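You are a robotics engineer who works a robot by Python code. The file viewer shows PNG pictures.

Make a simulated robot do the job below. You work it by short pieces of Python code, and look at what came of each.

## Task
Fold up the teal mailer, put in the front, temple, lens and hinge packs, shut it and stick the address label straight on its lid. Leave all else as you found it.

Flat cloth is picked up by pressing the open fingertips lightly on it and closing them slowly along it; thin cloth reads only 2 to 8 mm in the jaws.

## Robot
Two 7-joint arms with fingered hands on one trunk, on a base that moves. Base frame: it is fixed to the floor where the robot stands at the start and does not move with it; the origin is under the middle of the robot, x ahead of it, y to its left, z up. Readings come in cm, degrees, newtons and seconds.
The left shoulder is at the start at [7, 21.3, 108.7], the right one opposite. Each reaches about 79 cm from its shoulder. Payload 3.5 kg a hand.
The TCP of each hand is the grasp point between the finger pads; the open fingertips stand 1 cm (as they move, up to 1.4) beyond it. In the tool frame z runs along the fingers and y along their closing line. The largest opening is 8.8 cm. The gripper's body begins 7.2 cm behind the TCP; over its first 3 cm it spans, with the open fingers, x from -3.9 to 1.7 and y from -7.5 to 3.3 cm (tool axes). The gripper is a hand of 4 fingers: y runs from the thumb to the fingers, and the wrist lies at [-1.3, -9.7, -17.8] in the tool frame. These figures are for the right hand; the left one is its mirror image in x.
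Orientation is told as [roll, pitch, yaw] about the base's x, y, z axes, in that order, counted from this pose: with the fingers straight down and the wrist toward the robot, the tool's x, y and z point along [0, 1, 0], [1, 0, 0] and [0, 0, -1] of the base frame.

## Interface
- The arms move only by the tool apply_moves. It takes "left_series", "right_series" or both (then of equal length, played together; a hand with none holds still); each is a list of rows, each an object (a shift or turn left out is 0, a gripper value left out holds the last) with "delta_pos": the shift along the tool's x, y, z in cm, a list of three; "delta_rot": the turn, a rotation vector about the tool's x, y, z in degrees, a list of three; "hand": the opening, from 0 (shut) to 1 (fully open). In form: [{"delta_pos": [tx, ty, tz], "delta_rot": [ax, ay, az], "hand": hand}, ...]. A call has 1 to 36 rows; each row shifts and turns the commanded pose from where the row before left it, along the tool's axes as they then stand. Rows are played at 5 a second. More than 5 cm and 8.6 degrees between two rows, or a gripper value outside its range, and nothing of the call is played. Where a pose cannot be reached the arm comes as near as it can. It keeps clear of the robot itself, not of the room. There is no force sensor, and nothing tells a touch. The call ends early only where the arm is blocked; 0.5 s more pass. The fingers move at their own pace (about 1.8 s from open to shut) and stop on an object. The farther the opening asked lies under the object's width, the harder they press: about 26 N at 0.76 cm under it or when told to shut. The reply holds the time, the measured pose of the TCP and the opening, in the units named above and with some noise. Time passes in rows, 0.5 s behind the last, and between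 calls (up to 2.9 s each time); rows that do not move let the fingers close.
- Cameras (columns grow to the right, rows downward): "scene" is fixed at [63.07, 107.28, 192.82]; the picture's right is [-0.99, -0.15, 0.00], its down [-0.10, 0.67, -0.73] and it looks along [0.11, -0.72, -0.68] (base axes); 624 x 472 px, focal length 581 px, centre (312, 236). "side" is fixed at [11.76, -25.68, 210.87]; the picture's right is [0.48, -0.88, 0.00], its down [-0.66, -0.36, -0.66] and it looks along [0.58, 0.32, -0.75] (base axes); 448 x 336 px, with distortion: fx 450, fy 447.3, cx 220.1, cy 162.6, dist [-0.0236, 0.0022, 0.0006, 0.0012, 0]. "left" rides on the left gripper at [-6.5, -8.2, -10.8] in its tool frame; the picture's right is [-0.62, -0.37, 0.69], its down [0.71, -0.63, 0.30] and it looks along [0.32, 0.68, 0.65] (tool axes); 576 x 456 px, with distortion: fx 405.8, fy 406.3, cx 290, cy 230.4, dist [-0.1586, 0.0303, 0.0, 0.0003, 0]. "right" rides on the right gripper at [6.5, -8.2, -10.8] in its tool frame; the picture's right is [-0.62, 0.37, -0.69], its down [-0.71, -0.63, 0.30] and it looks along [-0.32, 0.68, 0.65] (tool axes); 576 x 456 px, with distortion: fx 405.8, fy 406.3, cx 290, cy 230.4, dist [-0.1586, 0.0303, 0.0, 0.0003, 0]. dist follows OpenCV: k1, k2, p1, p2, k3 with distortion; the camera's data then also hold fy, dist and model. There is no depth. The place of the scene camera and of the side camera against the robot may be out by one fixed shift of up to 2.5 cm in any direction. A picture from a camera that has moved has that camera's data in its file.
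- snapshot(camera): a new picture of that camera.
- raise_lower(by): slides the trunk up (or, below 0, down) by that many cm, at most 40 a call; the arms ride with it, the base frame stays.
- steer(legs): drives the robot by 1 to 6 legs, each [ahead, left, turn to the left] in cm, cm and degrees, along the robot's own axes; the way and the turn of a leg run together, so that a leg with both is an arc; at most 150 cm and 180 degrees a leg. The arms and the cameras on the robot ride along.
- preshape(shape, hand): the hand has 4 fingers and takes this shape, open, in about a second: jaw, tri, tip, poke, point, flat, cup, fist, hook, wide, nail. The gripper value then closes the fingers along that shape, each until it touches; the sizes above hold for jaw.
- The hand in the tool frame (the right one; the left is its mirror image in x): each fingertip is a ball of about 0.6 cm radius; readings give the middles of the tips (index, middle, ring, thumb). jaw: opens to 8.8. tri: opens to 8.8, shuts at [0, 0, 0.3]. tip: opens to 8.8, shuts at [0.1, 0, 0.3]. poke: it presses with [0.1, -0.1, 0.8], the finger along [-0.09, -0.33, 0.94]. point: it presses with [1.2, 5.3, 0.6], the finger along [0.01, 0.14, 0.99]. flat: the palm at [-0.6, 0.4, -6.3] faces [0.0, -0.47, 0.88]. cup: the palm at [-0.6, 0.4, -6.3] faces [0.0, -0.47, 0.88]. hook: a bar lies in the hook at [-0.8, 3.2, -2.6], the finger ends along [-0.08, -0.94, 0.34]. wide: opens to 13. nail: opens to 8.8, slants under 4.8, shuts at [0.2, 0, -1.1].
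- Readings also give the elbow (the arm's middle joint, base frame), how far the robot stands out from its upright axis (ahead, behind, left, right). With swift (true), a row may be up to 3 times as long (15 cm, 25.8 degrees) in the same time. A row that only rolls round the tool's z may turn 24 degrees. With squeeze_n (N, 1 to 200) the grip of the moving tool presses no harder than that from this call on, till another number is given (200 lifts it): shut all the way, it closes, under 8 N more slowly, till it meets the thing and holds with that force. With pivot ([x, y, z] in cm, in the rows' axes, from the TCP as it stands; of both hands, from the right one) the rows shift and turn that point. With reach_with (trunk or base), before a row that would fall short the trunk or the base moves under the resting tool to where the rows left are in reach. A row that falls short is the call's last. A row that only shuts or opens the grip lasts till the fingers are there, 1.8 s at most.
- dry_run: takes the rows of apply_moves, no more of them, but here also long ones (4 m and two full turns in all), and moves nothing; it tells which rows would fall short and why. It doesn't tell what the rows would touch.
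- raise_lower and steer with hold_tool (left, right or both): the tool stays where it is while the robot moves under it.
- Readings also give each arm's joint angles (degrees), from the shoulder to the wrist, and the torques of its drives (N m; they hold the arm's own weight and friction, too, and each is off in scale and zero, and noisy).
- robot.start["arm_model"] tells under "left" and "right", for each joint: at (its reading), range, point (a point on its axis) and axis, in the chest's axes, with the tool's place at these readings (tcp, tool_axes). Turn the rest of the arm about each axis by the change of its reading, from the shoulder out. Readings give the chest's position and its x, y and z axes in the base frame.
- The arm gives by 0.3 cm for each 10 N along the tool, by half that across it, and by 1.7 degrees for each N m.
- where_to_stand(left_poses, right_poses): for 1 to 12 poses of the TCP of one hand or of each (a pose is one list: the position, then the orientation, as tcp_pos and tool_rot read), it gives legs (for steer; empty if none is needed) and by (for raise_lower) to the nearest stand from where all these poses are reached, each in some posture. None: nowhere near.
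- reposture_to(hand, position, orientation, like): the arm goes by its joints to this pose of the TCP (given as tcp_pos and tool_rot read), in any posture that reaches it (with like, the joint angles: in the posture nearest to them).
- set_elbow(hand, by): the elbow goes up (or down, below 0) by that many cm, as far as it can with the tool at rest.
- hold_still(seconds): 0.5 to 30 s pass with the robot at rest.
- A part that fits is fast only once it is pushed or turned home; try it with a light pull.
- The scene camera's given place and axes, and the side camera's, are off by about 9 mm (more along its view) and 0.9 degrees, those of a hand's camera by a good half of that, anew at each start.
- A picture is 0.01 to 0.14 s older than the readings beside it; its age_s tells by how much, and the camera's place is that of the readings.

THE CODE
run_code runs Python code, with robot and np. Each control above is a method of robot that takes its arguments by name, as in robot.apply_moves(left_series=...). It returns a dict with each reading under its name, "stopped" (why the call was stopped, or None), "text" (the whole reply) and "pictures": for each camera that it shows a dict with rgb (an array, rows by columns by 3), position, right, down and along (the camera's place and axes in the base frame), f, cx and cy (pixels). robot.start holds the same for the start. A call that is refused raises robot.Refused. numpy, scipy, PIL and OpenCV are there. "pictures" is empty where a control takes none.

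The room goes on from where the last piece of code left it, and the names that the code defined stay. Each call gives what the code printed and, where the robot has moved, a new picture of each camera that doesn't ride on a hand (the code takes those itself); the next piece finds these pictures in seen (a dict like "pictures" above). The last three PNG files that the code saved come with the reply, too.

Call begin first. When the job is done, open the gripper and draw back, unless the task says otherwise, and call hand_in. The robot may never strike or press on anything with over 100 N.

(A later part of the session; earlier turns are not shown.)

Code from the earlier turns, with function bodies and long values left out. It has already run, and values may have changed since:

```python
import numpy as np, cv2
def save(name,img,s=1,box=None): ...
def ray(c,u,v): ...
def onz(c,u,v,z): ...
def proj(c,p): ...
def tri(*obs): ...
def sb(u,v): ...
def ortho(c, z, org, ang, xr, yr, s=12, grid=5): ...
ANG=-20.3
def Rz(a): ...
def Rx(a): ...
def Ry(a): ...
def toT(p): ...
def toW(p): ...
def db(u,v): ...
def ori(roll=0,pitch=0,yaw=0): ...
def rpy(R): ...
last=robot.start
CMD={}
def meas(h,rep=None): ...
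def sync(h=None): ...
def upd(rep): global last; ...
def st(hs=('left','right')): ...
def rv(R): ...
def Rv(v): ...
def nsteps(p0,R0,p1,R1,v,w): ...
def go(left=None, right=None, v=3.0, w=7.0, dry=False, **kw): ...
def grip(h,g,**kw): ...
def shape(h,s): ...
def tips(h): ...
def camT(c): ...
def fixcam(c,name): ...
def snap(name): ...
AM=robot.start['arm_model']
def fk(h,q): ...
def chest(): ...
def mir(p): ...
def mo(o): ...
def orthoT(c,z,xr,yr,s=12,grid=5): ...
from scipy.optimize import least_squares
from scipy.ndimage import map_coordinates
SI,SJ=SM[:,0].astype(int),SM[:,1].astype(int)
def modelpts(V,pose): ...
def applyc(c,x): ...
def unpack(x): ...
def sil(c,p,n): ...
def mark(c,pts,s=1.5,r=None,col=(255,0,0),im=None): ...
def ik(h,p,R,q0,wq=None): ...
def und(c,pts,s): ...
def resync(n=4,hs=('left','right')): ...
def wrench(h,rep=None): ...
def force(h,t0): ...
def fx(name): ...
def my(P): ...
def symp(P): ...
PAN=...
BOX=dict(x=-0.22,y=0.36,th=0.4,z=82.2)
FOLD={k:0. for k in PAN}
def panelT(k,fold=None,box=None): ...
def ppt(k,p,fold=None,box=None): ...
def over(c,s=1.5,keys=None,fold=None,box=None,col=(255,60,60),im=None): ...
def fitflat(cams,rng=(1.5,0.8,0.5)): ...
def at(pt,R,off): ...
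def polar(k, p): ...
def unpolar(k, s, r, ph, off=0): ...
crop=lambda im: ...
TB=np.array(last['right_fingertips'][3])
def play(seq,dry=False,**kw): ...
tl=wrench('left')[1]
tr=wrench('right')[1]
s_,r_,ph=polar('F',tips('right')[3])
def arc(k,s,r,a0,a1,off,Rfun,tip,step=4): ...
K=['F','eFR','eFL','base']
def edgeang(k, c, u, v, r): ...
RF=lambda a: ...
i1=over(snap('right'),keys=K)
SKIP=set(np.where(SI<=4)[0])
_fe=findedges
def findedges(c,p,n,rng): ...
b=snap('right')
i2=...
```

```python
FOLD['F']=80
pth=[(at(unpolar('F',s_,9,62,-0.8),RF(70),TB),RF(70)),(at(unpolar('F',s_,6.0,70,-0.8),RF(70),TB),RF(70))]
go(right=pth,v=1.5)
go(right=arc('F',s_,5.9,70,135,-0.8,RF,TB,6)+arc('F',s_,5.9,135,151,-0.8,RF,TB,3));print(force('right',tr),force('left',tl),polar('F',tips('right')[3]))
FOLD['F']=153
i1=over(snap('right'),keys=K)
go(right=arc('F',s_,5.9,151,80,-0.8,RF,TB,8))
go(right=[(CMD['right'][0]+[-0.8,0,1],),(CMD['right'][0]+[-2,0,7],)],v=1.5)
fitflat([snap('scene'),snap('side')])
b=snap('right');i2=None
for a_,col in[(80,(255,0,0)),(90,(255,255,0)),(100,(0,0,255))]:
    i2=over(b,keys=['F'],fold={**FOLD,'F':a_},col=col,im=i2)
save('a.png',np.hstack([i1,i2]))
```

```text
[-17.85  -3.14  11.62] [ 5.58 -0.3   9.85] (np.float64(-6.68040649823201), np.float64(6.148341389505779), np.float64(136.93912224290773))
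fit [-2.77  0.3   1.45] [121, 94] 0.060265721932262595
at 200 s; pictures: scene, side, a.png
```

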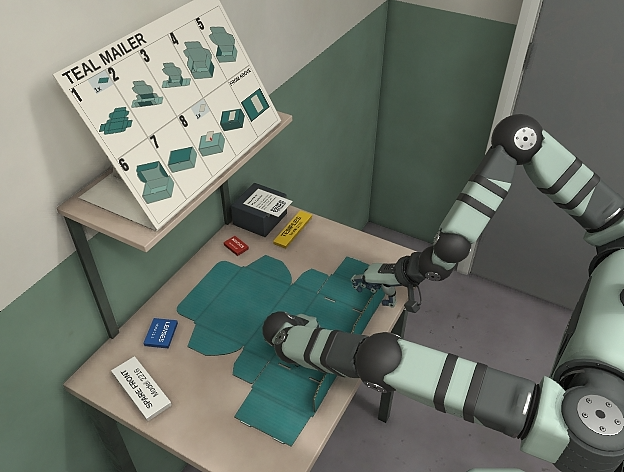

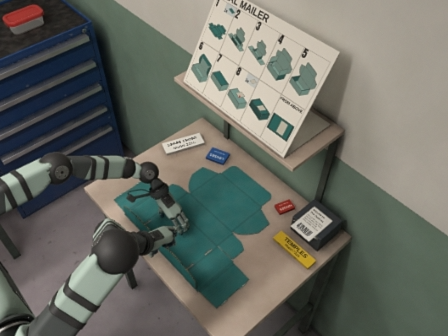

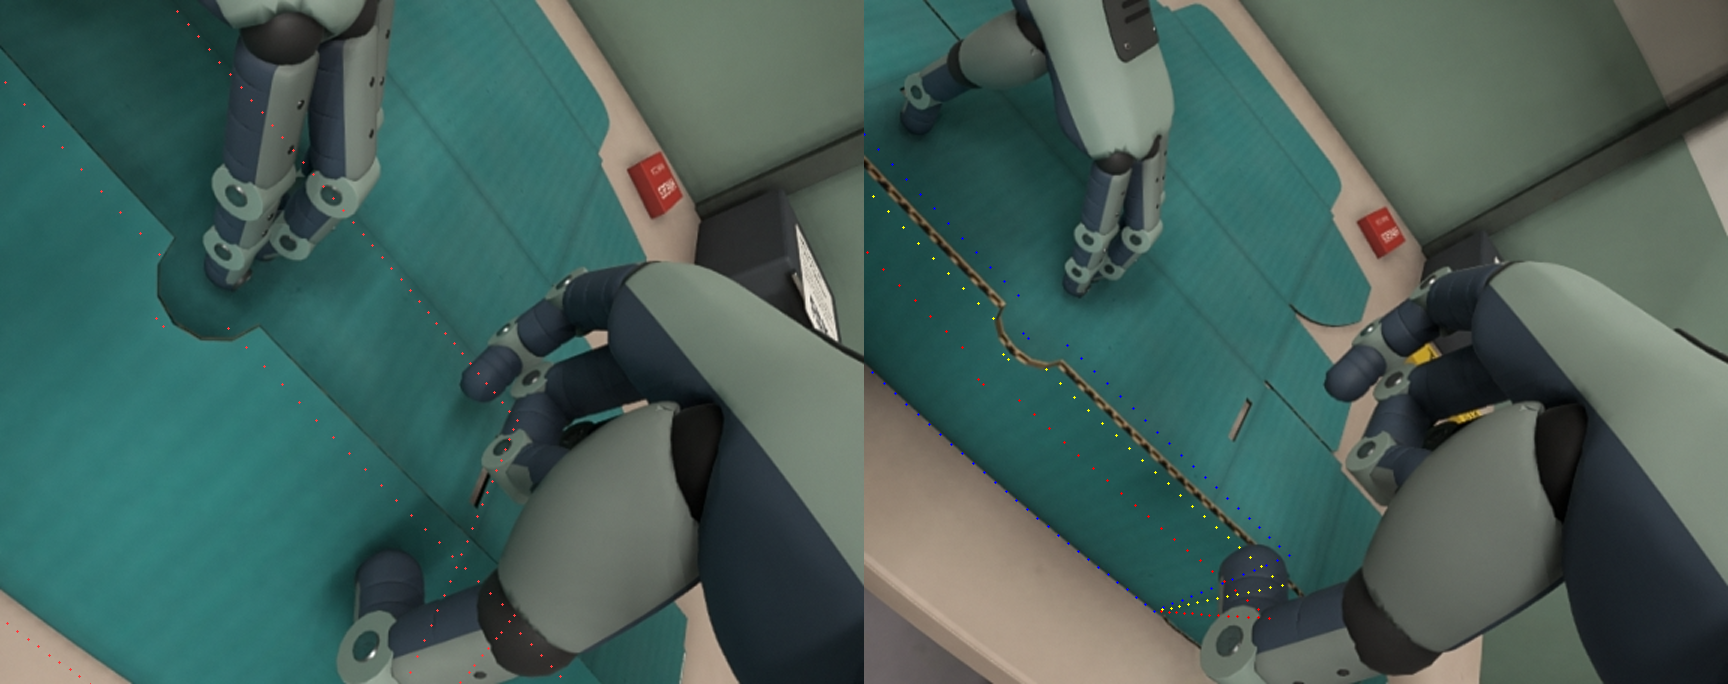

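```python
FOLD['F']=95
def caps(a,b,r,r2=None):
    a,b=np.array(a,float),np.array(b,float);n=max(2,int(np.linalg.norm(a-b)/0.5)+1);t=np.linspace(0,1,n)[:,None]
    return np.c_[a+(b-a)*t,r+((r if r2 is None else r2)-r)*t]
def chain(ps,r=0.68): return np.vstack([caps(ps[i],ps[i+1],r) for i in range(len(ps)-1)])
def handmodel(h,sh,g=1.0):
    M={}
    M['palm']=np.vstack([caps((x,2.2,-7.1),(x*0.8-0.2,-3.6,-9.8),0.9,1.7) for x in(-2.9,-1,0.9)]+[caps((-1,-4.3,-9.2),(-1,-4.3,-9.3),1.5)])
    ax=np.array([0,.605,.796]);W=np.array([-1.3,-9.7,-17.8]);u=np.array([1,0,0.]);v=np.cross(ax,u)
    M['wrist']=np.vstack([caps(W+ax*7.3+2.7*(u*np.cos(t)+v*np.sin(t)),W+ax*3+2.7*(u*np.cos(t)+v*np.sin(t)),1.2) for t in np.arange(0,6.28,.52)]+[np.r_[W,4.4][None]])
    M['cam']=np.vstack([caps((6.7,-8.7,-11.3),(7.0,-9.3,-11.9),1.9),caps((7,-9.3,-11.9),W+ax*5+[3,0,0],0.8)])
    L=lambda a,b,t:np.array(a,float)*(1-t)+np.array(b,float)*t
    MI,MM,MR,CM=(1,2.9,-6.7),(-1,3.0,-7.3),(-3,2.5,-6.9),(0.5,-2.3,-7.8)
    curl=[[MM,(-1,2.4,-2.5),(-.8,0.1,-2.6),(-.75,-.4,-3.9)],[MR,(-2.6,1.9,-2.8),(-2.3,-0.2,-3.2),(-2.1,-.6,-4.6)]]
    if sh=='jaw':
        y=0.6+4.35*g
        I=[MI,(.7,1.6+2.7*g,-2.85),(.55,1.0+4*g,-.85),(.47,y,.25)];Mi=[MM,(-1,2.8+2.3*g,-2.6-.8*g),(-1,1.4+3.8*g,-.8),(-.93,y,.34)];Ri=[MR,(-2.7,2.2+2.6*g,-2.8-.4*g),(-2.4,1.2+3.8*g,-1),(-2.3,y,0.03)]
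        T=[CM,(.2,-2.2-1.2*g,-4.1),(.1,-1.3-2.9*g,-1.3),(0,-y,.2)]
    elif sh=='nail':
        y=0.55+4.45*g
        I=[MI,(.5,y+2.3,-3.3),(.3,y+1.2,-1.4),(.07,y,-1.0)];Mi,Ri=curl;T=[CM,(.2,-2.6-y*.5,-4.4),(.1,-y-1.6,-1.65),(0,-y,-1.17)]
    elif sh=='point':
        I=[MI,(1.1,4.15,-2.9),(1.1,4.95,-.8),(1.12,5.31,.09)];Mi,Ri=curl;T=[CM,(1.6,-.7,-4.6),(1.7,1.85,-2.5),(1.62,2.8,-2.2)]
    elif sh=='poke':
        I=[MI,(.6,1.75,-2.75),(.35,1.05,-.7),(.19,.34,.3)];Mi,Ri=curl;T=[CM,(1,-3.4,-4.2),(1.1,-1.3,-2),(1.14,.07,-3.2)]
    elif sh=='flat':
        I=[MI,(1.02,7.79,-1.71)];Mi=[MM,(-.94,8.51,-1.11)];Ri=[MR,(-2.7,7.58,-1.28)];T=[CM,(2.2,1,-6.2),(3,3.2,-4.8),(3.48,4.72,-3.98)]
    M['index'],M['middle'],M['ring']=chain(I),chain(Mi),chain(Ri)
    M['thumb']=chain(T[1:]);M['thenar']=caps(T[0],T[1],1.3,1.05)
    if h=='left':
        for k in M: M[k]=M[k]*[-1,1,1,1]
    return M
def polydist(q,poly):
    P_=np.array(poly,float);A=P_;B=np.roll(P_,-1,0);xy=q[:,None,:2]
    t=np.clip(((xy-A)*(B-A)).sum(2)/((B-A)**2).sum(1).clip(1e-9),0,1);d=np.linalg.norm(A+(B-A)*t[...,None]-xy,axis=2).min(1)
    ins=(((A[:,1]>xy[...,1])!=(B[:,1]>xy[...,1]))&(xy[...,0]<(B[:,0]-A[:,0])*(xy[...,1]-A[:,1])/(B[:,1]-A[:,1]+1e-12)+A[:,0])).sum(1)%2==1
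    return np.hypot(np.where(ins,0,d),q[:,2]+0.03)-0.08
OBST={'disp':((27.8,-34,82),(41,-22.3,93)),'shelf':((19,-26,120),(42,26,170)),'temples':((20.6,-36,82),(25.3,-21.3,83.5)),'table':((-15.2,-38.5,79),(41,39.5,82.1))}
def world(h,sh,g,p,R): return {k:np.c_[p+v[:,:3]@R.T,v[:,3]] for k,v in handmodel(h,sh,g).items()}
def clear(h,sh,g,p,R,fold=None,box=None,lim=0.6,other=None,extra=None):
    out=[];Wd=world(h,sh,g,np.array(p,float),R)
    if extra: Wd.update(extra)
    for k in PAN:
        Rk,tk=panelT(k,fold,box)
        for n,S in Wd.items():
            d=(polydist((S[:,:3]-tk)@Rk,PAN[k][3])-S[:,3]).min()
            if d<lim: out.append((round(float(d),1),n,k))
    for k,(lo,hi) in OBST.items():
        for n,S in Wd.items():
            d=(np.linalg.norm(S[:,:3]-np.clip(S[:,:3],lo,hi),axis=1)-S[:,3]).min()
            if d<lim: out.append((round(float(d),1),n,k))
    if other:
        for k,O in world(*other).items():
            for n,S in Wd.items():
                d=(np.linalg.norm(S[:,None,:3]-O[None,:,:3],axis=2)-S[:,None,3]-O[None,:,3]).min()
                if d<lim+0.8: out.append((round(float(d),1),n,'other-'+k))
    return ' '.join(f'{n}/{k}:{d}' for d,n,k in sorted(out))
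# was there a touch at the last overfold?
print(clear('right','nail',.55,at(unpolar('F',s_,5.9,151,-0.8),RF(151),TB),RF(151),{**FOLD,'F':150},other=('left','jaw',1,*CMD['left'])))
def ikb(h,p,R,stand,q0):
    # stand=(a,b,heading,z)
    C=Rz(stand[2]);c=np.array([stand[0]+0.6,stand[1],stand[3]]);pl=C.T@(np.array(p)-c);Rl=C.T@R;rg=np.array(AM[h]['range']);q0=np.clip(np.array(q0,float),rg[:,0]+4.1,rg[:,1]-4.1)
    def f(q):
        pp,RR,_,_=fk(h,q);return np.r_[pp-pl,rv(RR@Rl.T)*0.3,(q-q0)*0.002]
    s=least_squares(f,q0,bounds=(rg[:,0]+4,rg[:,1]-4),max_nfev=40);pts=fk(h,s.x)[2]
    return s.x.round(),round(float(np.linalg.norm(s.fun[:6])),2),pts[5].round(0)
QN={'left':[110,20,10,90,0,0,-30],'right':[110,20,20,90,0,0,-60]}
wp=ppt('wR',[21.5,-15.8]);print(wp)
poses=[('left',[-9.7,6,87],ori(0,0,0)),('left',[-9.7,6,95],ori(0,-10,0)),('left',[-4,6,83],ori(0,-10,-20)),('right',wp+[0,3,0],ori(0,-15,90)),('right',wp+[0,3,0],ori(0,-15,70)),('right',[9,-18,92],ori(0,-40,110))]
for stand in [(-48,0,0,118),(-48,-8,15,118),(-45,-10,20,118),(-45,-10,20,110),(-42,-16,25,114)]:
    print(stand)
    for h,p,R in poses: print('  ',h,*ikb(h,p,R,stand,QN[h]))
```

```text
thumb/F:-0.1
[ 19.13 -14.95  82.2 ]
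(-48, 0, 0, 118)
   left [127. -19.  35. 132.  44.  34.  47.] 0.01 [ 28.   7. -13.]
   left [124.  -7.  58. 140.  80.  29.  57.] 0.83 [26.  6. -7.]
   left [109.   7.  27. 123.  13.  55. -20.] 0.0 [ 32.  12. -19.]
   right [  74.    8.   54.   11.   -0.  -66. -109.] 3.67 [ 62. -25. -20.]
   right [ 72.   9.  58.  11.  -0. -58. -98.] 0.69 [ 62. -25. -21.]
   right [  74.   19.   68.   11.   -0. -107. -118.] 1.81 [ 62. -35. -17.]
(-48, -8, 15, 118)
   left [124.  -9.  33. 128.  31.  37.  15.] 0.0 [ 31.   7. -13.]
   left [142. -13.  37. 139.  33.  40.  28.] 0.01 [28.  8. -7.]
   left [110.   5.  22. 115.  -7.  42. -43.] 0.0 [ 36.  11. -19.]
   right [  72.   18.   58.   12.   -1.  -70. -106.] 0.31 [ 60. -35. -21.]
   right [ 86.  30.  32.  51. -26. -30. -73.] 0.0 [ 56. -33. -21.]
   right [  75.   46.   69.   48.  -18.  -88. -103.] 0.01 [ 55. -43. -19.]
(-45, -10, 20, 118)
   left [125.  -9.  34. 131.  29.  40.  11.] 0.0 [ 29.   8. -13.]
   left [109.  14.  71. 140.  80.  43.  19.] 0.5 [27.  8. -7.]
   left [110.   5.  22. 117. -11.  42. -49.] 0.0 [ 35.  10. -19.]
   right [ 85.  35.  35.  49. -27. -47. -85.] 0.0 [ 55. -37. -21.]
   right [ 95.  37.  22.  70. -28. -18. -75.] 0.0 [ 51. -35. -21.]
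   right [ 82.  58.  54.  67. -35. -75. -94.] 0.0 [ 49. -45. -19.]
(-45, -10, 20, 110)
   left [144.  -6.  37. 137.  25.  27.  13.] 0.0 [29.  8. -5.]
   left [120.  20.  83. 140.  80.  22.  12.] 1.2 [28.  8.  1.]
   left [125.   8.  27. 126.  -1.  36. -40.] 0.0 [ 35.  10. -11.]
   right [101.  37.  26.  62. -26. -45. -81.] 0.0 [ 55. -37. -13.]
   right [111.  39.  19.  81. -21. -19. -74.] 0.0 [ 51. -35. -13.]
   right [101.  61.  43.  76. -35. -74. -86.] 0.0 [ 49. -45. -11.]
(-42, -16, 25, 114)
   left [134.   1.  28. 138.  16.  37.  -7.] 0.0 [30. 12. -9.]
   left [101.  34.  91. 140.  80.  30. -11.] 2.28 [30. 12. -2.]
   left [117.  15.  20. 123. -15.  33. -60.] 0.0 [ 35.  14. -15.]
   right [102.  37.  21.  73. -28. -31. -82.] 0.0 [ 52. -35. -17.]
   right [109.  39.  18.  89. -23.  -6. -76.] 0.0 [ 48. -33. -17.]
   right [108.  60.  24.  88. -43. -58. -90.] 0.0 [ 44. -42. -15.]
at 200 s; pictures: none, as the robot has not moved
```

```python
def hookpose(phi,k=0.65,yaw=80,pit=-18,flex=(0,0),pt=(20,-15.0)):
    f={**FOLD,'B':phi,'lid':flex[0],'wR':flex[1]}
    R=Rz(BOX['th'])@Ry(-k*phi)@ori(0,pit,yaw)
    return at(ppt('wR',[pt[0],pt[1],-0.8],f),R,TB),R,f
stand=(-47,-9,17,118);q=QN['right']
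for phi in [8,20,40,60,80,100,110]:
    fl=min(phi,40)/40
    p,R,f=hookpose(phi,flex=(8*fl,12*fl));q,e,w=ikb('right',p,R,stand,q)
    print(phi,p,q,e,w,clear('right','nail',.55,p,R,f,other=('left','jaw',0,np.array([-4,6,83.]),ori(0,-10,-20))))
    print('     L',clear('left','jaw',0,[-4,6,83.3],ori(0,-10,-20),f))
```

```text
8 [ 18.08 -11.05  83.33] [ 88.  33.  30.  56. -33. -32. -82.] 0.0 [ 55. -34. -21.] thumb/wR:-0.3 index/lid:0.3
     L middle/base:0.1 thumb/base:0.1 index/base:0.2 thumb/table:0.2 middle/table:0.3 index/table:0.4 ring/base:0.4 ring/table:0.6
20 [ 17.38 -11.1   86.43] [ 98.  36.  24.  71. -32. -22. -91.] 0.0 [ 52. -34. -18.] thumb/wR:-0.3 index/lid:0.4
     L middle/base:0.1 thumb/base:0.1 index/base:0.2 thumb/table:0.2 middle/table:0.3 index/table:0.4 ring/base:0.4 ring/table:0.6
40 [ 14.62 -11.18  90.91] [ 111.   41.   17.   93.  -33.   -7. -107.] 0.0 [ 47. -32. -15.] thumb/wR:-0.4 ring/wR:0.4 thenar/wR:0.5 index/lid:0.6 middle/wR:0.6
     L middle/base:0.1 thumb/base:0.1 index/base:0.2 thumb/table:0.2 middle/table:0.3 index/table:0.4 ring/base:0.4 ring/table:0.6
60 [ 11.1  -11.27  93.59] [ 117.   46.   12.  109.  -38.    5. -127.] 0.0 [ 41. -31. -14.] thumb/wR:-0.4 ring/wR:-0.1 middle/wR:0.3 thenar/wR:0.3 index/lid:0.4
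     L middle/base:0.1 thumb/base:0.1 index/base:0.2 thumb/table:0.2 middle/table:0.3 index/table:0.4 ring/base:0.4 ring/table:0.6
80 [  6.88 -11.37  94.92] [ 114.   52.   11.  122.  -48.   13. -153.] 0.0 [ 35. -29. -16.] ring/wR:-0.5 thumb/wR:-0.5 middle/wR:0.1 index/lid:0.2 ring/lid:0.2 thenar/wR:0.2
     L middle/base:0.1 thumb/base:0.1 index/base:0.2 thumb/table:0.2 middle/table:0.3 index/table:0.4 ring/base:0.4 ring/table:0.6
100 [  2.48 -11.48  94.74] [ 109.   36.   -6.  125.  -80.   16. -168.] 1.93 [ 31. -28. -17.] ring/wR:-0.7 thumb/wR:-0.6 middle/wR:-0.2 index/lid:-0.0 ring/lid:-0.0 thenar/wR:0.0 middle/lid:0.3
     L middle/base:0.1 thumb/base:0.1 index/base:0.2 thumb/table:0.2 middle/table:0.3 index/table:0.4 ring/base:0.4 ring/table:0.6
110 [  0.37 -11.54  94.08] [ 108.   36.   -8.  124.  -80.   11. -168.] 4.45 [ 31. -29. -18.] ring/wR:-0.8 thumb/wR:-0.6 middle/wR:-0.4 index/lid:-0.2 thenar/wR:-0.1 ring/lid:-0.0 middle/lid:0.1
     L middle/base:0.1 thumb/base:0.1 index/base:0.2 thumb/table:0.2 middle/table:0.3 index/table:0.4 ring/base:0.4 ring/table:0.6
at 200 s; pictures: none, as the robot has not moved
```

```python
Rpis=np.array([[0,0,1],[0,-1,0],[1,0,0.]]).T
def pis(yaw,tilt,roll=0,h='right'):
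    R=Rz(yaw)@Ry(tilt)@Rx(roll)@Rpis
    if h=='left': Mm=np.diag([1,-1,1.]);R=Mm@R@np.diag([-1,1,1.])
    return R
PT=np.array([1.12,5.31,0.09])
def ptpose(phi,o,flex=(8,12),pt=(19.2,-14.2)):
    f={**FOLD,'B':phi,'lid':flex[0],'wR':flex[1]};R=Rz(BOX['th'])@pis(*o)
    return at(ppt('wR',[pt[0],pt[1],-0.82],f),R,PT),R,f
for o in [(100,12,0),(115,12,0),(115,15,-30),(115,20,30)]:
  q=QN['right'];print(o)
  for phi in [20,60,90,120,145]:
    p,R,f=ptpose(phi,o);q,e,w=ikb('right',p,R,stand,q)
    print('  ',phi,p,q,e,w,clear('right','point',1,p,R,f,other=('left','jaw',0,np.array([-4,6,83.]),ori(0,-10,-20)) if phi<125 else None))
for phi in [105,115,125]:
    f={**FOLD,'B':phi,'lid':8,'wR':12}
    for pp,o in [([-4,6,83.8],(0,-10,-20)),([-4,6,83.8],(0,-20,-10)),([-4,8,83.8],(0,-25,-50))]:print(phi,o,clear('left','jaw',0,pp,ori(*o),f))
```

```text
(100, 12, 0)
   20 [ 10.73 -14.89  85.62] [ 66.  53.  49.  72. -51. -21.  -9.] 0.0 [ 42. -39. -30.] index/wR:-0.0 ring/eBR:0.3
   60 [  5.32 -15.03  91.5 ] [ 80.  68.  44. 100. -40. -16. -23.] 0.0 [ 36. -38. -24.] index/wR:-0.1 thumb/wR:0.6
   90 [ -0.59 -15.18  92.79] [ 82.  77.  41. 115. -37. -14. -33.] 0.0 [ 31. -36. -23.] thumb/wR:-0.1 index/wR:0.0
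   120 [ -6.35 -15.32  90.96] [ 76.  78.  37. 121. -43. -13. -43.] 0.0 [ 25. -34. -25.] thumb/wR:-0.5 index/wR:0.0
   145 [ -9.91 -15.41  87.37] [ 64.  72.  36. 119. -54. -13. -48.] 0.0 [ 22. -33. -28.] middle/eFR:-0.6 ring/eFR:-0.1 index/wR:0.0 thumb/wR:0.3 middle/wR:0.6
(115, 12, 0)
   20 [ 11.26 -16.18  85.62] [ 53.  51.  81.  56. -28. -54. -19.] 0.0 [ 46. -43. -30.] index/wR:0.0
   60 [  5.85 -16.31  91.5 ] [ 62.  68.  76.  87. -20. -42. -27.] 0.0 [ 41. -41. -24.] index/wR:0.0 thumb/wR:0.3
   90 [ -0.06 -16.46  92.79] [ 62.  77.  74. 103. -18. -36. -33.] 0.0 [ 35. -40. -23.] thumb/wR:-0.2 index/wR:0.0
   120 [ -5.82 -16.61  90.96] [ 57.  81.  70. 111. -22. -32. -41.] 0.0 [ 30. -38. -25.] index/wR:0.0 thumb/wR:0.2
   145 [ -9.38 -16.7   87.37] [ 50.  79.  66. 111. -29. -32. -46.] 0.0 [ 26. -37. -28.] index/wR:0.0
(115, 15, -30)
   20 [ 12.71 -16.24  83.22] [ 48.  28. 109.  11.   0. -90. -69.] 0.86 [ 49. -44. -35.] wrist/table:-4.4 palm/table:-1.7 ring/table:-0.7 index/wR:0.0 middle/table:0.5
   60 [  7.3  -16.38  89.1 ] [ 36.  54. 116.  65.  -3. -66. -65.] 0.0 [ 45. -42. -30.] index/wR:0.0
   90 [  1.39 -16.53  90.39] [ 26.  64. 119.  85. -10. -58. -64.] 0.0 [ 39. -41. -29.] index/wR:0.0
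   120 [ -4.37 -16.67  88.56] [ 17.  68. 117.  94. -17. -54. -67.] 0.0 [ 33. -39. -31.] index/wR:0.0 thumb/wR:0.4
   145 [ -7.93 -16.76  84.97] [ 12.  66. 114.  92. -20. -55. -72.] 0.0 [ 30. -38. -34.] wrist/table:-2.7 palm/iR:-0.3 palm/table:-0.1 index/wR:0.0 thumb/wR:0.3
(115, 20, 30)
   20 [ 11.03 -15.38  88.31] [ 94.  56.  42.  82. -10. -32.  -1.] 0.0 [ 47. -40. -20.] index/wR:-0.5
   60 [  5.62 -15.52  94.19] [110.  69.  39. 103.   5. -24.  -6.] 0.0 [ 41. -38. -14.] thumb/wR:-0.2 index/wR:0.0
   90 [ -0.28 -15.67  95.48] [116.  80.  39. 118.  15. -17. -10.] 0.0 [ 36. -37. -13.] thumb/wR:-0.7 index/wR:0.0
   120 [ -6.04 -15.81  93.65] [115.  89.  37. 128.  17. -11. -17.] 0.0 [ 30. -35. -15.] index/wR:0.0 middle/wR:0.4
   145 [ -9.61 -15.9   90.07] [109.  90.  31. 130.   9.  -7. -24.] 0.0 [ 27. -34. -18.] index/wR:0.0
105 (0, -10, -20) thumb/base:0.6
105 (0, -20, -10) thenar/F:-0.1 palm/F:0.3 thumb/base:0.5
105 (0, -25, -50) wrist/eFL:0.3 thumb/base:0.4 palm/eFL:0.5 thumb/table:0.6
115 (0, -10, -20) thumb/base:0.6
115 (0, -20, -10) thenar/F:-0.1 palm/F:0.3 thumb/base:0.5
115 (0, -25, -50) wrist/eFL:0.3 thumb/base:0.4 palm/eFL:0.5 thumb/table:0.6
125 (0, -10, -20) palm/lid:-1.0 ring/lid:-0.7 middle/lid:-0.6 wrist/tuck:-0.6 wrist/lid:-0.5 wrist/wL:-0.4 index/lid:-0.3 thumb/base:0.6
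125 (0, -20, -10) middle/lid:-0.3 thenar/F:-0.1 palm/lid:0.0 ring/lid:0.0 index/lid:0.3 palm/F:0.3 thumb/base:0.5
125 (0, -25, -50) palm/lid:-1.0 palm/wL:-0.8 ring/lid:-0.7 middle/lid:-0.3 ring/wL:-0.1 wrist/wL:0.1 wrist/eFL:0.3 thumb/base:0.4 palm/eFL:0.5 thumb/table:0.6
at 200 s; pictures: none, as the robot has not moved
```

```python
def where():
    x_,y_,hd=last['robot x, y, heading'];p=toT([x_,y_,0]);return p[0],p[1],hd-ANG
def drive(a,b,hd):
    a0,b0,h0=where();d=np.array([a-a0,b-b0,0])@Rz(h0);legs=[]
    if np.hypot(d[0],d[1])>0.3: legs.append([float(d[0]),float(d[1]),0])
    if abs(hd-h0)>0.5: legs.append([0,0,float(hd-h0)])
    upd(robot.steer(legs=legs));upd(robot.hold_still(seconds=1));sync();print('stand',np.round(where(),1))
go(left=[([-1.5,5.5,93],),([-12,14,99],ori(0,5,-25))],right=[([-13,-10,98],),([-13,-22,99],ori(0,0,20))],v=3)
drive(-47,-9,17);st()
shape('right','point');grip('left',0.5)
q=QN['right']
p,R,f=ptpose(20,(118,12,0))
print(go(right=[([6,-24,97],pis(100,25)),(p+[0,-7,3],R)],dry=True))
```

```text
stand [-47.   -8.7  16.9]
l: p=[-3.58 19.94 99.07] rpy=[ 0.3  5.1 -7.7] w=8.55 jaw err=[0. 0. 0.] rerr=[0. 0. 0.] q= [147  14  14 118   6  -2 -27] elb [-30.  25. 140.]
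r: p=[  6.42 -14.45  99.04] rpy=[ 0.1 -0.2 37.7] w=4.9 nail err=[0. 0. 0.] rerr=[0. 0. 0.] q= [143  44  29 121  29   6 -43] elb [-14. -41. 134.]
every row is in reach
right fingertips at the last pose, as now bent (base frame): [[82.8, -1.9, 89.8], [77.8, -7.9, 88.9], [77.7, -8.6, 87.7], [80.5, -4.4, 90.6]]
at 213 s; pictures: scene, side
```

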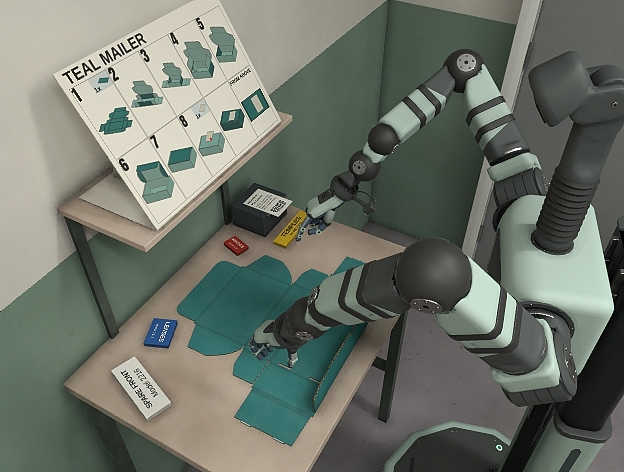

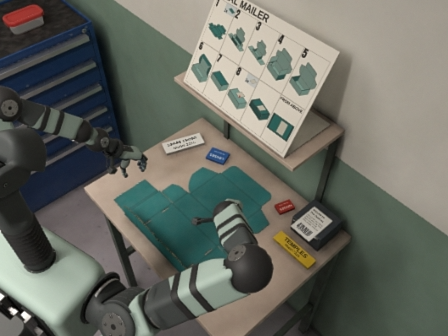

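```python
def panelT(k,fold=None,box=None):
    fold=fold or FOLD;box=box or BOX
    par,pt,ax,_=PAN[k]
    if par is None: return Rz(box['th'])@Ry(box.get('pit',0))@Rx(box.get('rol',0)),np.array([box['x'],box['y'],box['z']])
    Rp,tp=panelT(par,fold,box);Q=Rv(np.array([*ax,0.])*fold[k]);pt=np.array([*pt,0.])
    return Rp@Q,tp+Rp@(pt-Q@pt)
p20,Rw,f=ptpose(20,(118,12,0))
go(right=[([6,-24,99],pis(100,25)),(p20+[0,-7,10],Rw)],v=3)
Rg=Rz(BOX['th'])@ori(0,4,0);pg=unpolar('F',4.5,4.3,95,-0.08);print(pg)
go(left=[(pg+[2,4,9],Rg),(pg+[0.5,0,6],Rg)],v=3)
go(left=(pg,Rg),v=1.5)
grip('left',0,squeeze_n=18);st();print(last['left_fingertips'])
far=ppt('tuck',[36,0])
def rotabout(p,R,c,Q): return c+Q@(p-c),Q@R
Q=Rz(BOX['th'])@Ry(11)@Rz(-BOX['th'])
pl,Rl=rotabout(pg,Rg,far,Q);print(pl)
print(go(left=(pl,Rz(BOX['th'])@ori(-4,6,0)),v=1,dry=True))
```

```text
[-10.08   4.62  86.49]
l: p=[-10.13   4.63  86.52] rpy=[-0.3  4.   1.3] w=0.0 jaw err=[-0.04  0.01  0.03] rerr=[-0.3 -0.  -0.1] q= [124 -10  36 127  33  32  16] elb [-20.  14. 132.]
r: p=[ 11.49 -23.44  95.66] rpy=[78.2  0.  29.3] w=0.0 point err=[ 0.08 -0.03  0.04] rerr=[ 0.2  0.1 -0.1] q= [ 73  60  58  58 -53 -59   7] elb [-12. -46. 112.]
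[[-0.48, 0.26, 0.32], [0.93, 0.32, 0.2], [2.31, 0.17, 0.12], [-0.03, -0.94, 0.31]]
[-8.47  4.66 94.66]
every row is in reach
left fingertips at the last pose, as now bent (base frame): [[68.8, 29.9, 94.3], [69.3, 31.0, 94.3], [69.7, 32.4, 94.3], [67.9, 30.5, 94.4]]
at 223 s; pictures: scene, side
```

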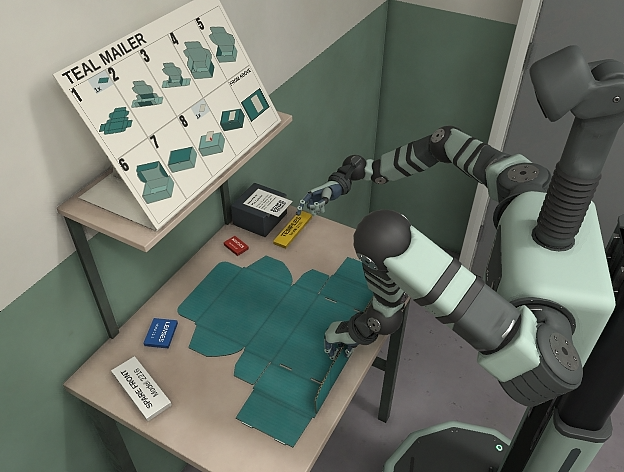

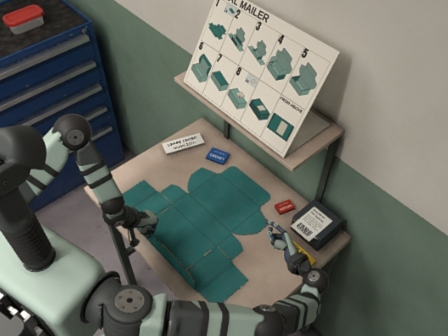

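```python
def liftpose(ang,roll):
    Q=Rz(BOX['th'])@Ry(ang)@Rz(-BOX['th']);p,_=rotabout(pg,Rg,far,Q)
    return (p,Rz(BOX['th'])@Rx(roll)@ori(0,4+ang*0.4,0))
pth=[liftpose(a,-6*a/16) for a in(2,4,8,12,16)]
print(go(left=pth,v=1,dry=True)[:80])
go(left=pth,v=1);st()
b=snap('right');sc=snap('scene');sd=snap('side')
bx=dict(BOX);bx['pit']=16;c0=np.array([BOX['x'],BOX['y'],BOX['z']]);c1=far+Rz(BOX['th'])@Ry(16)@Rz(-BOX['th'])@(c0-far);bx.update(x=c1[0],y=c1[1],z=c1[2])
save('a.png',np.hstack([over(b,1.5,box=bx),cv2.resize(over(sc,3,box=bx)[690:1374,420:1284],None,fx=1,fy=1)]))
```

```text
every row is in reach
left fingertips at the last pose, as now bent (base frame)
l: p=[-7.11  4.74 98.28] rpy=[-6.  10.3  0.2] w=0.0 jaw err=[0.12 0.05 0.05] rerr=[ 0.1 -0.  -0.2] q= [141   5  42 123  27   2   5] elb [-27.  20. 140.]
r: p=[ 11.49 -23.45  95.67] rpy=[78.2  0.  29.3] w=0.0 point err=[ 0.09 -0.04  0.05] rerr=[ 0.2  0.1 -0.1] q= [ 73  60  58  58 -53 -59   7] elb [-12. -46. 112.]
at 227 s; pictures: scene, side, a.png
```

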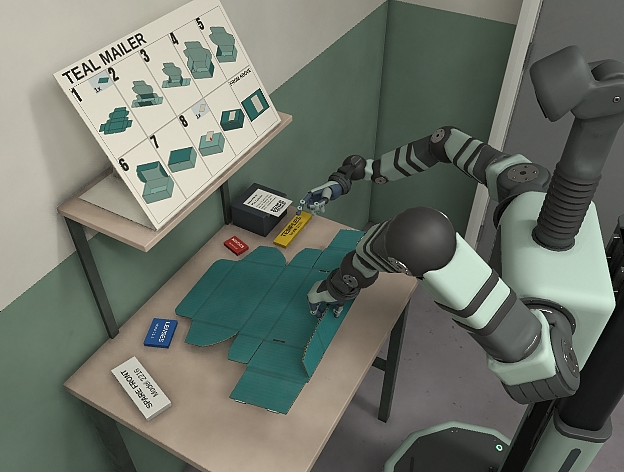

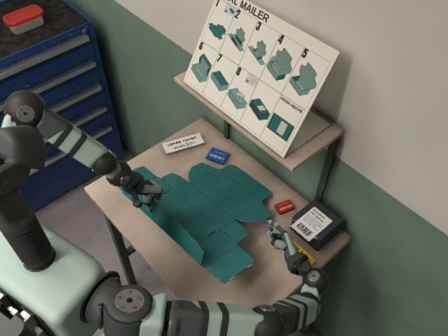

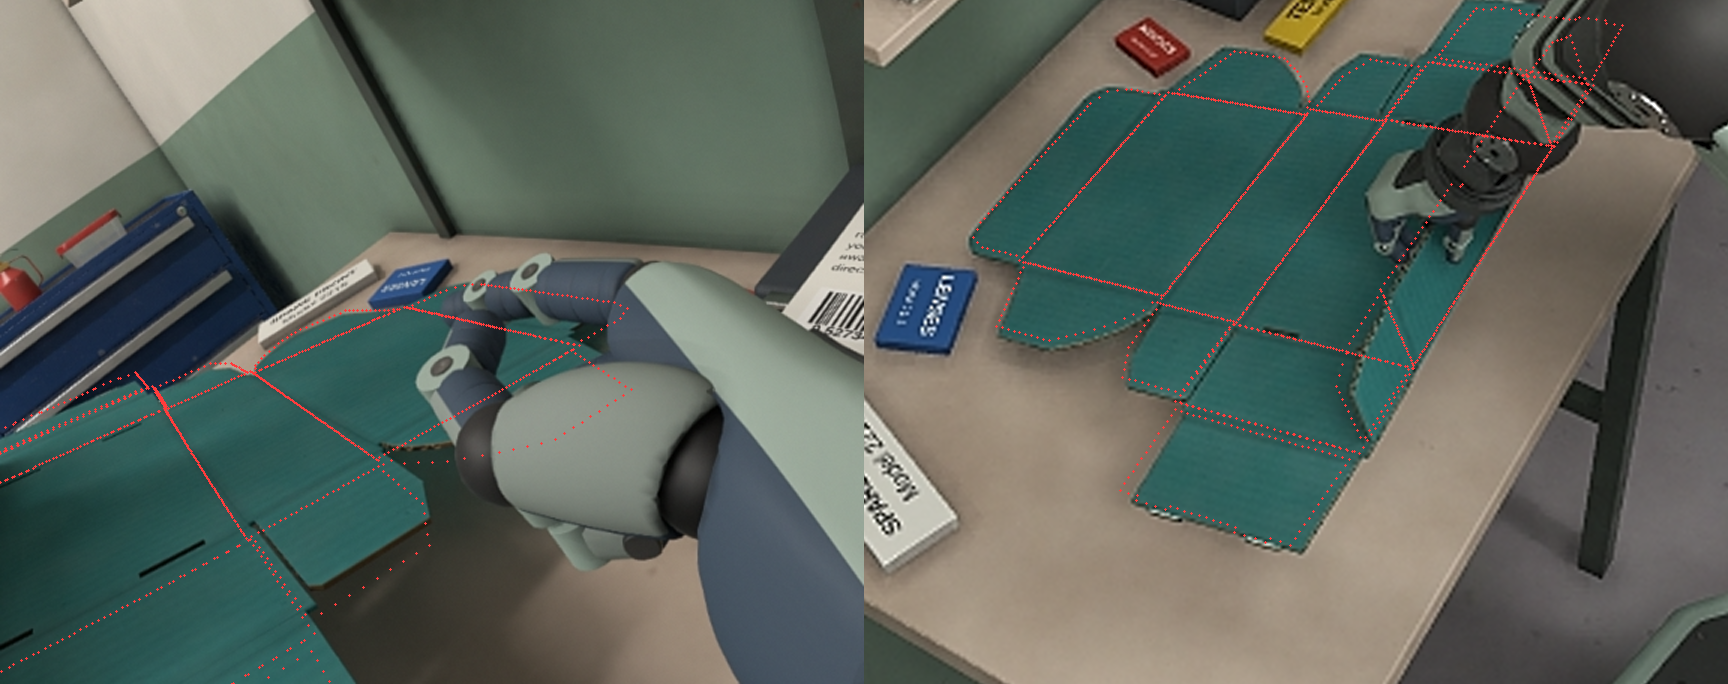

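```python
ES=[]
for k in PAN:
    Pp=np.array(PAN[k][3],float);cen=Pp.mean(0)
    for i in range(len(Pp)):
        A,B=Pp[i],Pp[(i+1)%len(Pp)];Ln=np.linalg.norm(B-A)
        if Ln<1.2: continue
        n=np.array([B[1]-A[1],A[0]-B[0]])/Ln
        if n@((A+B)/2-cen)<0: n=-n
        m=int(Ln/0.8)
        for t in (np.arange(m)+.5)/m: ES.append((k,A+(B-A)*(0.06+0.88*t),(B-A)/Ln,n))
EK=np.array([e[0] for e in ES]);EP=np.array([[*e[1],-0.08] for e in ES]);ET=np.array([[*e[2],0] for e in ES]);EN=np.array([[*e[3],0] for e in ES])
def epts(fold,box):
    p=np.zeros_like(EP);t=p.copy();n=p.copy()
    for k in PAN:
        R,tt=panelT(k,fold,box);m=EK==k;p[m]=EP[m]@R.T+tt;t[m]=ET[m]@R.T;n[m]=EN[m]@R.T
    return p,t,n
def eobs(c,fold,box,rng,keys=None):
    p,t,n=epts(fold,box);im=c['rgb'].astype(float);red=im[...,0];g=(im[...,0]-im[...,1])/(im.sum(2)+30);gb=(im[...,2]-im[...,1])/(im.sum(2)+30)
    d=p-c['position'];ok=(d@c['along'])/np.linalg.norm(d,axis=1)>0.68
    if keys: ok&=np.isin(EK,keys)
    out=[];s=np.linspace(-1,1,41)
    for i in np.where(ok)[0]:
        u,u1,u2=proj(c,[p[i],p[i]+0.1*t[i],p[i]+0.1*n[i]]);tt=u1-u
        if np.linalg.norm(tt)<1e-3: continue
        nn=np.array([tt[1],-tt[0]])/np.linalg.norm(tt);nn*=np.sign(nn@(u2-u)+1e-12)
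        rp=max(rng*c['f']/(d[i]@c['along']),3);uv=u+s[:,None]*rp*nn
        if uv.min()<2 or uv[:,0].max()>im.shape[1]-3 or uv[:,1].max()>im.shape[0]-3: continue
        gg=map_coordinates(g,uv[:,::-1].T,order=1);rr=map_coordinates(red,uv[:,::-1].T,order=1)
        if gg[:3].mean()>-0.1 or gg[-3:].mean()<0.015 or rr[-3:].mean()<rr[:3].mean()+25: continue
        th=(rr[:3].mean()+rr[-3:].mean())/2;ii=np.where((rr[:-1]<th)&(rr[1:]>=th))[0]
        if len(ii)!=1: continue
        j=ii[0];w=(th-rr[j])/(rr[j+1]-rr[j]);out.append((i,*(uv[j]+(uv[j+1]-uv[j])*w-nn*0.08*c['f']/(d[i]@c['along'])),*nn))
    return np.array(out).reshape(-1,5)
def fit(cams,free,fold=None,box=None,rngs=(1.5,0.8,0.5),keys=None,setit=True):
    fold=dict(fold or FOLD);box=dict(box or BOX)
    def put(x):
        f,b_=dict(fold),dict(box)
        for k,v in zip(free,x): (f if k in PAN else b_)[k]=float(v)
        return f,b_
    x0=np.array([fold[k] if k in PAN else box.get(k,0) for k in free],float);x=x0.copy();sg=np.array([15 if k in PAN else 4 for k in free])
    for r_ in rngs:
        obs=[eobs(c,*put(x),r_,keys) for c in cams]
        def res(x):
            p=epts(*put(x))[0]
            return np.concatenate([((np.atleast_2d(proj(c,p[o[:,0].astype(int)]))-o[:,1:3])*o[:,3:5]).sum(1) for c,o in zip(cams,obs) if len(o)]+[(x-x0)/sg])
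        s=least_squares(res,x,loss='cauchy',f_scale=0.7,max_nfev=20);x=s.x
    sd_=np.sqrt(np.diag(np.linalg.pinv(s.jac.T@s.jac)))
    print('fit',{k:f'{v:.2f}~{e:.1f}' for k,v,e in zip(free,x,sd_)},[len(o) for o in obs],round(float(np.median(abs(s.fun))),2))
    f,b_=put(x)
    if setit: FOLD.update(f);BOX.update(b_)
    return f,b_
fL,bL=fit([sc,sd,b],['x','y','z','th','pit','rol','B','lid','tuck','sL','sR'],box={**bx,'rol':-3},setit=False)
print(ppt('wR',[19.2,-14.2,-0.16],fL,bL),ppt('wR',[21,-17.1,-0.16],fL,bL),ppt('eBR',[13,-18.5,-0.16],fL,bL),ppt('tuck',[[36,8],[36,-8]],fL,bL))
tgt=ppt('wR',[19.4,-14.2],fL,bL)
for zt in [86,86.5,87]:
    p=at([tgt[0],tgt[1],zt],Rw,PT);print(zt,p,clear('right','point',1,p,Rw,fL,bL,lim=1),'|',clear('right','point',1,p+[0,-5,0],Rw,fL,bL,lim=1))
```

```text
fit {'x': '-1.19~0.0', 'y': '0.26~0.1', 'z': '92.10~0.1', 'th': '2.80~0.1', 'pit': '17.17~0.4', 'rol': '-1.75~0.2', 'B': '3.51~1.6', 'lid': '-1.98~1.5', 'tuck': '-0.39~1.1', 'sL': '0.05~0.6', 'sR': '1.00~0.7'} [184, 192, 27] 0.16
[ 18.06 -13.    87.23] [ 19.96 -15.81  86.83] [ 12.33 -17.59  88.96] [[32.96  9.96 82.16]
 [33.89 -6.   82.63]]
86 [ 13.83 -15.87  84.92] index/wR:0.1 palm/temples:0.2 ring/table:0.2 wrist/table:0.2 ring/temples:0.3 palm/table:0.6 thumb/wR:1.0 | palm/temples:0.2 ring/table:0.2 wrist/table:0.2 ring/temples:0.3 palm/table:0.6
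86.5 [ 13.83 -15.87  85.42] index/wR:-0.3 palm/temples:0.4 ring/temples:0.4 ring/table:0.7 wrist/table:0.7 thumb/wR:0.9 | palm/temples:0.4 ring/temples:0.4 ring/table:0.7 wrist/table:0.7
87 [ 13.83 -15.87  85.92] index/wR:-0.7 palm/temples:0.7 ring/temples:0.7 thumb/wR:1.0 | palm/temples:0.7 ring/temples:0.7
at 227 s; pictures: none, as the robot has not moved
```

```python
go(left=[liftpose(18.5,-8),liftpose(21,-9)],v=1);st(['left'])
b=snap('right');sc=snap('scene');sd=snap('side')
c1=far+Rz(BOX['th'])@Ry(21)@Rz(-BOX['th'])@(c0-far);bx.update(x=c1[0],y=c1[1],z=c1[2],pit=21,rol=-3,th=3)
fL,bL=fit([sc,sd,b],['x','y','z','th','pit','rol','B','lid','tuck','sL','sR'],box=bx,setit=False,rngs=(2,1.5,.8,.5))
tgt=ppt('wR',[19.4,-14.0,-0.16],fL,bL);print(tgt)
zt=tgt[2]-1.5
p=at([tgt[0],tgt[1],zt],Rw,PT)
way=[np.r_[p[0]+1,p[1]-7,95],np.r_[p[0],p[1]-6,p[2]],p]
for i in range(2):
    for t in np.linspace(0,1,5): print(way[i]*(1-t)+way[i+1]*t,clear('right','point',1,way[i]*(1-t)+way[i+1]*t,Rw,fL,bL,lim=1))
```

```text
l: p=[ -5.6    4.8  101.63] rpy=[-9.2 12.  -0.4] w=0.0 jaw err=[ 0.07  0.07 -0.06] rerr=[ 0.  -0.2  0.1] q= [144   9  42 119  25  -7   2] elb [-29.  22. 141.]
fit {'x': '0.02~0.0', 'y': '0.24~0.1', 'z': '95.32~0.1', 'th': '3.41~0.1', 'pit': '21.96~0.4', 'rol': '-4.17~0.2', 'B': '3.16~1.5', 'lid': '-1.42~1.4', 'tuck': '-0.52~1.1', 'sL': '0.33~0.5', 'sR': '1.04~0.6'} [185, 191, 19] 0.13
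[ 19.33 -12.57  89.36]
[ 15.86 -22.46  95.  ] 
[ 15.61 -22.21  92.95] 
[ 15.36 -21.96  90.89] 
[ 15.11 -21.71  88.84] 
[ 14.86 -21.46  86.79] 
[ 14.86 -21.46  86.79] 
[ 14.86 -19.96  86.79] 
[ 14.86 -18.46  86.79] 
[ 14.86 -16.96  86.79] index/wR:0.8
[ 14.86 -15.46  86.79] index/wR:0.4
at 228 s; pictures: scene, side
```

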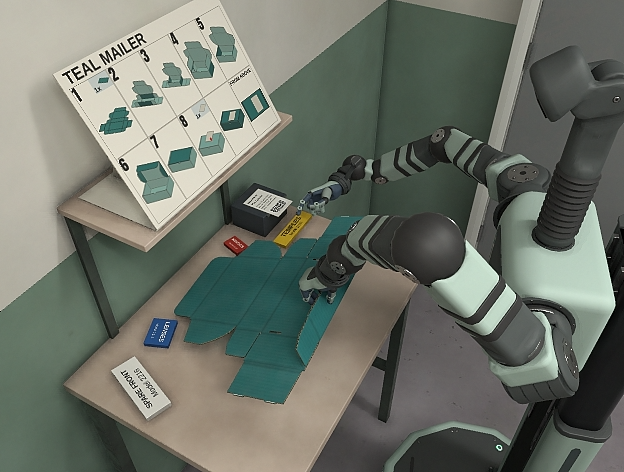

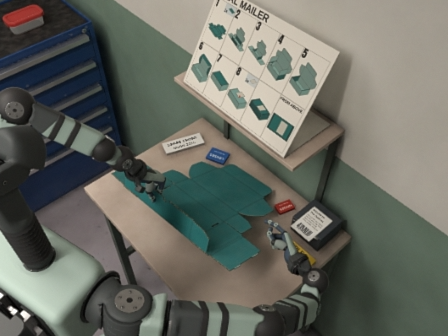

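```python
go(right=[(w_,Rw) for w_ in way],v=1.5)
i1=over(snap('right'),1.5,fold=fL,box=bL)
tr=wrench('right')[1]
pe=at([16.3,-12.9,87.2],Rw,PT)
angs=[18,14,10,6,3,0.5]
LP=[liftpose(a,-9*a/21) for a in angs]
LP=[(p_+[0.9*(1-a/21),0,0],Rz(BOX['th'])@Rx(-9*a/21)@ori(0,-2+14*a/21,0)) for (p_,_),a in zip(LP,angs)]
go(left=LP,right=[(p+(pe-p)*min(1,(1-a/21)*1.1),Rw) for a in angs],v=1)
st()
b=snap('right');sc=snap('scene');sd=snap('side')
bx=dict(BOX);bx.update(pit=-11,z=83.8,x=BOX['x']+0.3,th=3)
fL,bL=fit([sc,sd,b],['x','y','z','th','pit','rol','B','lid','tuck','sL','sR'],box=bx,setit=False,rngs=(2,1.5,.8,.5))
save('a.png',np.hstack([i1,over(b,1.5,fold=fL,box=bL)]))
print(ppt('wR',[19.4,-14.0,-0.16],fL,bL),tips('right')[0])
```

```text
l: p=[-9.16  4.7  86.83] rpy=[-0.3 -1.6  1.6] w=0.0 jaw err=[ 0.    0.08 -0.04] rerr=[-0.1  0.1  0.1] q= [122 -10  37 127  38  39  20] elb [-20.  14. 131.]
r: p=[ 11.87 -15.78  86.13] rpy=[78.   0.2 29.4] w=0.0 point err=[0.04 0.01 0.01] rerr=[-0.1  0.2 -0. ] q= [ 56  46  75  46 -40 -58  -8] elb [-11. -40. 105.]
fit {'x': '-1.62~0.0', 'y': '1.16~0.0', 'z': '82.45~0.1', 'th': '7.36~0.1', 'pit': '0.07~0.5', 'rol': '1.17~0.1', 'B': '1.54~1.2', 'lid': '0.86~1.1', 'tuck': '-27.79~7.2', 'sL': '-0.34~0.4', 'sR': '0.82~0.7'} [159, 176, 67] 0.21
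[ 19.42 -10.24  82.37] [ 16.38 -13.05  87.28]
at 236 s; pictures: scene, side, a.png
```

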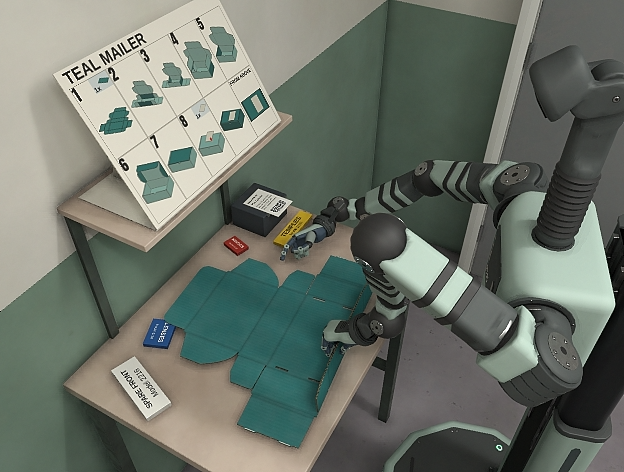

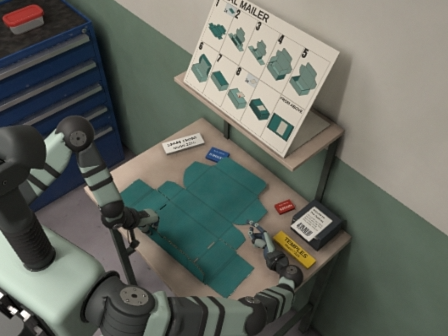

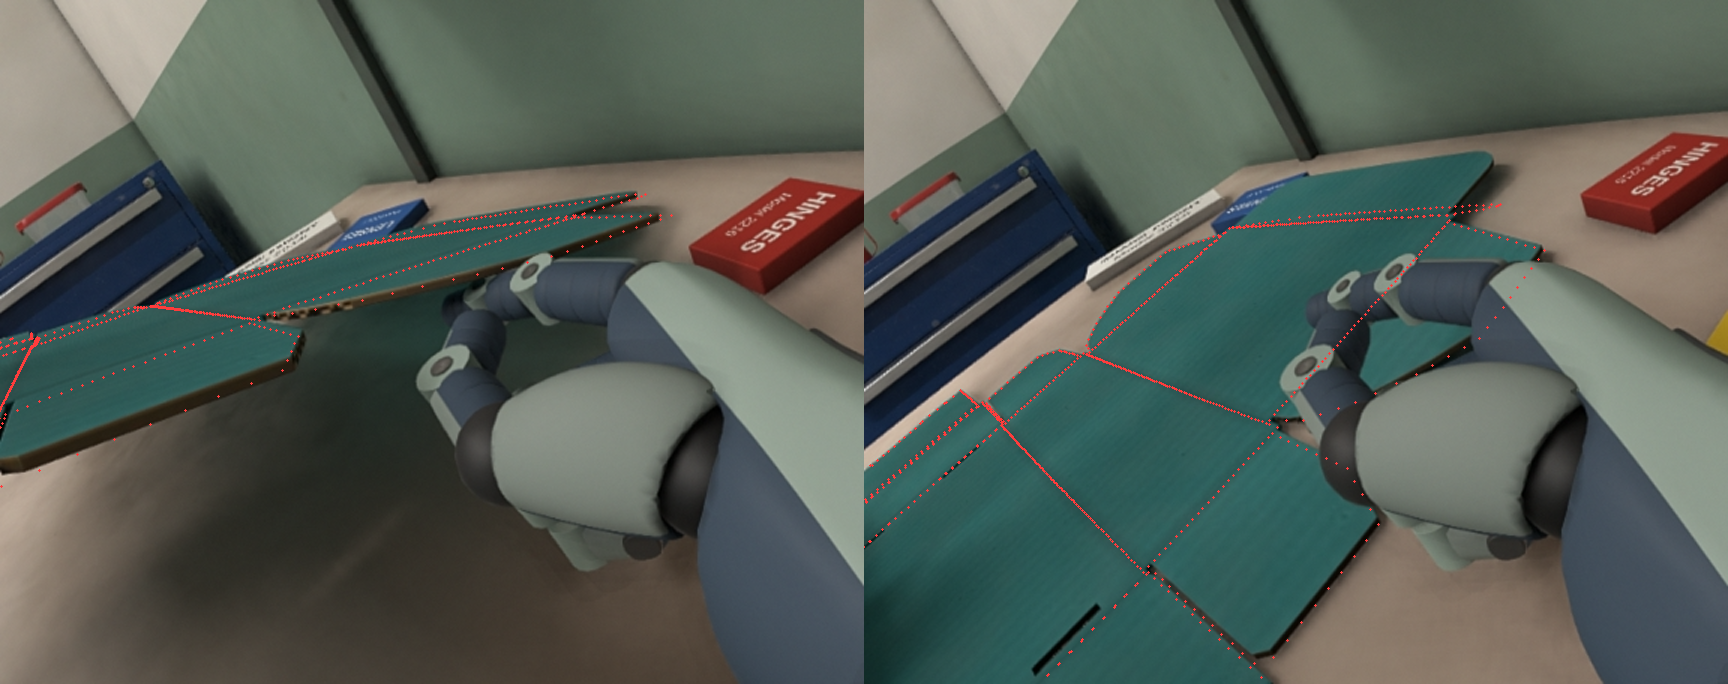

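```python
go(right=[(CMD['right'][0]+[0,-3,4],),([8,-24,98],pis(100,25)),([10,-22,96],ori(0,-15,75))],v=3)
shape('right','nail');grip('right',0.55,squeeze_n=200)
pc=CMD['left'][0]
go(left=[(pc+[0,0,2],),(pc+[-2,0.3,3],ori(0,2,-3)),(pc+[-2,0.5,3],ori(0,2,-7))],v=0.6,w=1.5,squeeze_n=25)
sc=snap('scene');sd=snap('side');b=snap('right')
bx=dict(BOX);bx.update(pit=4,z=84.7,x=BOX['x']-1,th=0)
fL,bL=fit([sc,sd,b],['x','y','z','th','pit','rol'],box=bx,setit=False,rngs=(3,2,1.5,.8,.5))
save('a.png',over(b,1.5,fold=fL,box=bL));st()
```

```text
fit {'x': '-4.31~0.0', 'y': '0.63~0.1', 'z': '84.33~0.1', 'th': '0.04~0.1', 'pit': '3.11~0.1', 'rol': '3.51~0.1'} [167, 186, 95] 0.34
l: p=[-11.13   5.1   89.87] rpy=[-0.   1.9 -7.1] w=0.0 jaw err=[ 0.03 -0.02  0.  ] rerr=[-0.  -0.1 -0.1] q= [128  -2  38 133  30  34   3] elb [-22.  18. 135.]
r: p=[ 10.04 -22.    96.02] rpy=[  0.1 -15.   74.8] w=4.83 nail err=[ 0.04 -0.    0.02] rerr=[ 0.   0.1 -0.2] q= [ 125   68   34   98   15  -31 -104] elb [-15. -49. 124.]
at 246 s; pictures: scene, side, a.png
```

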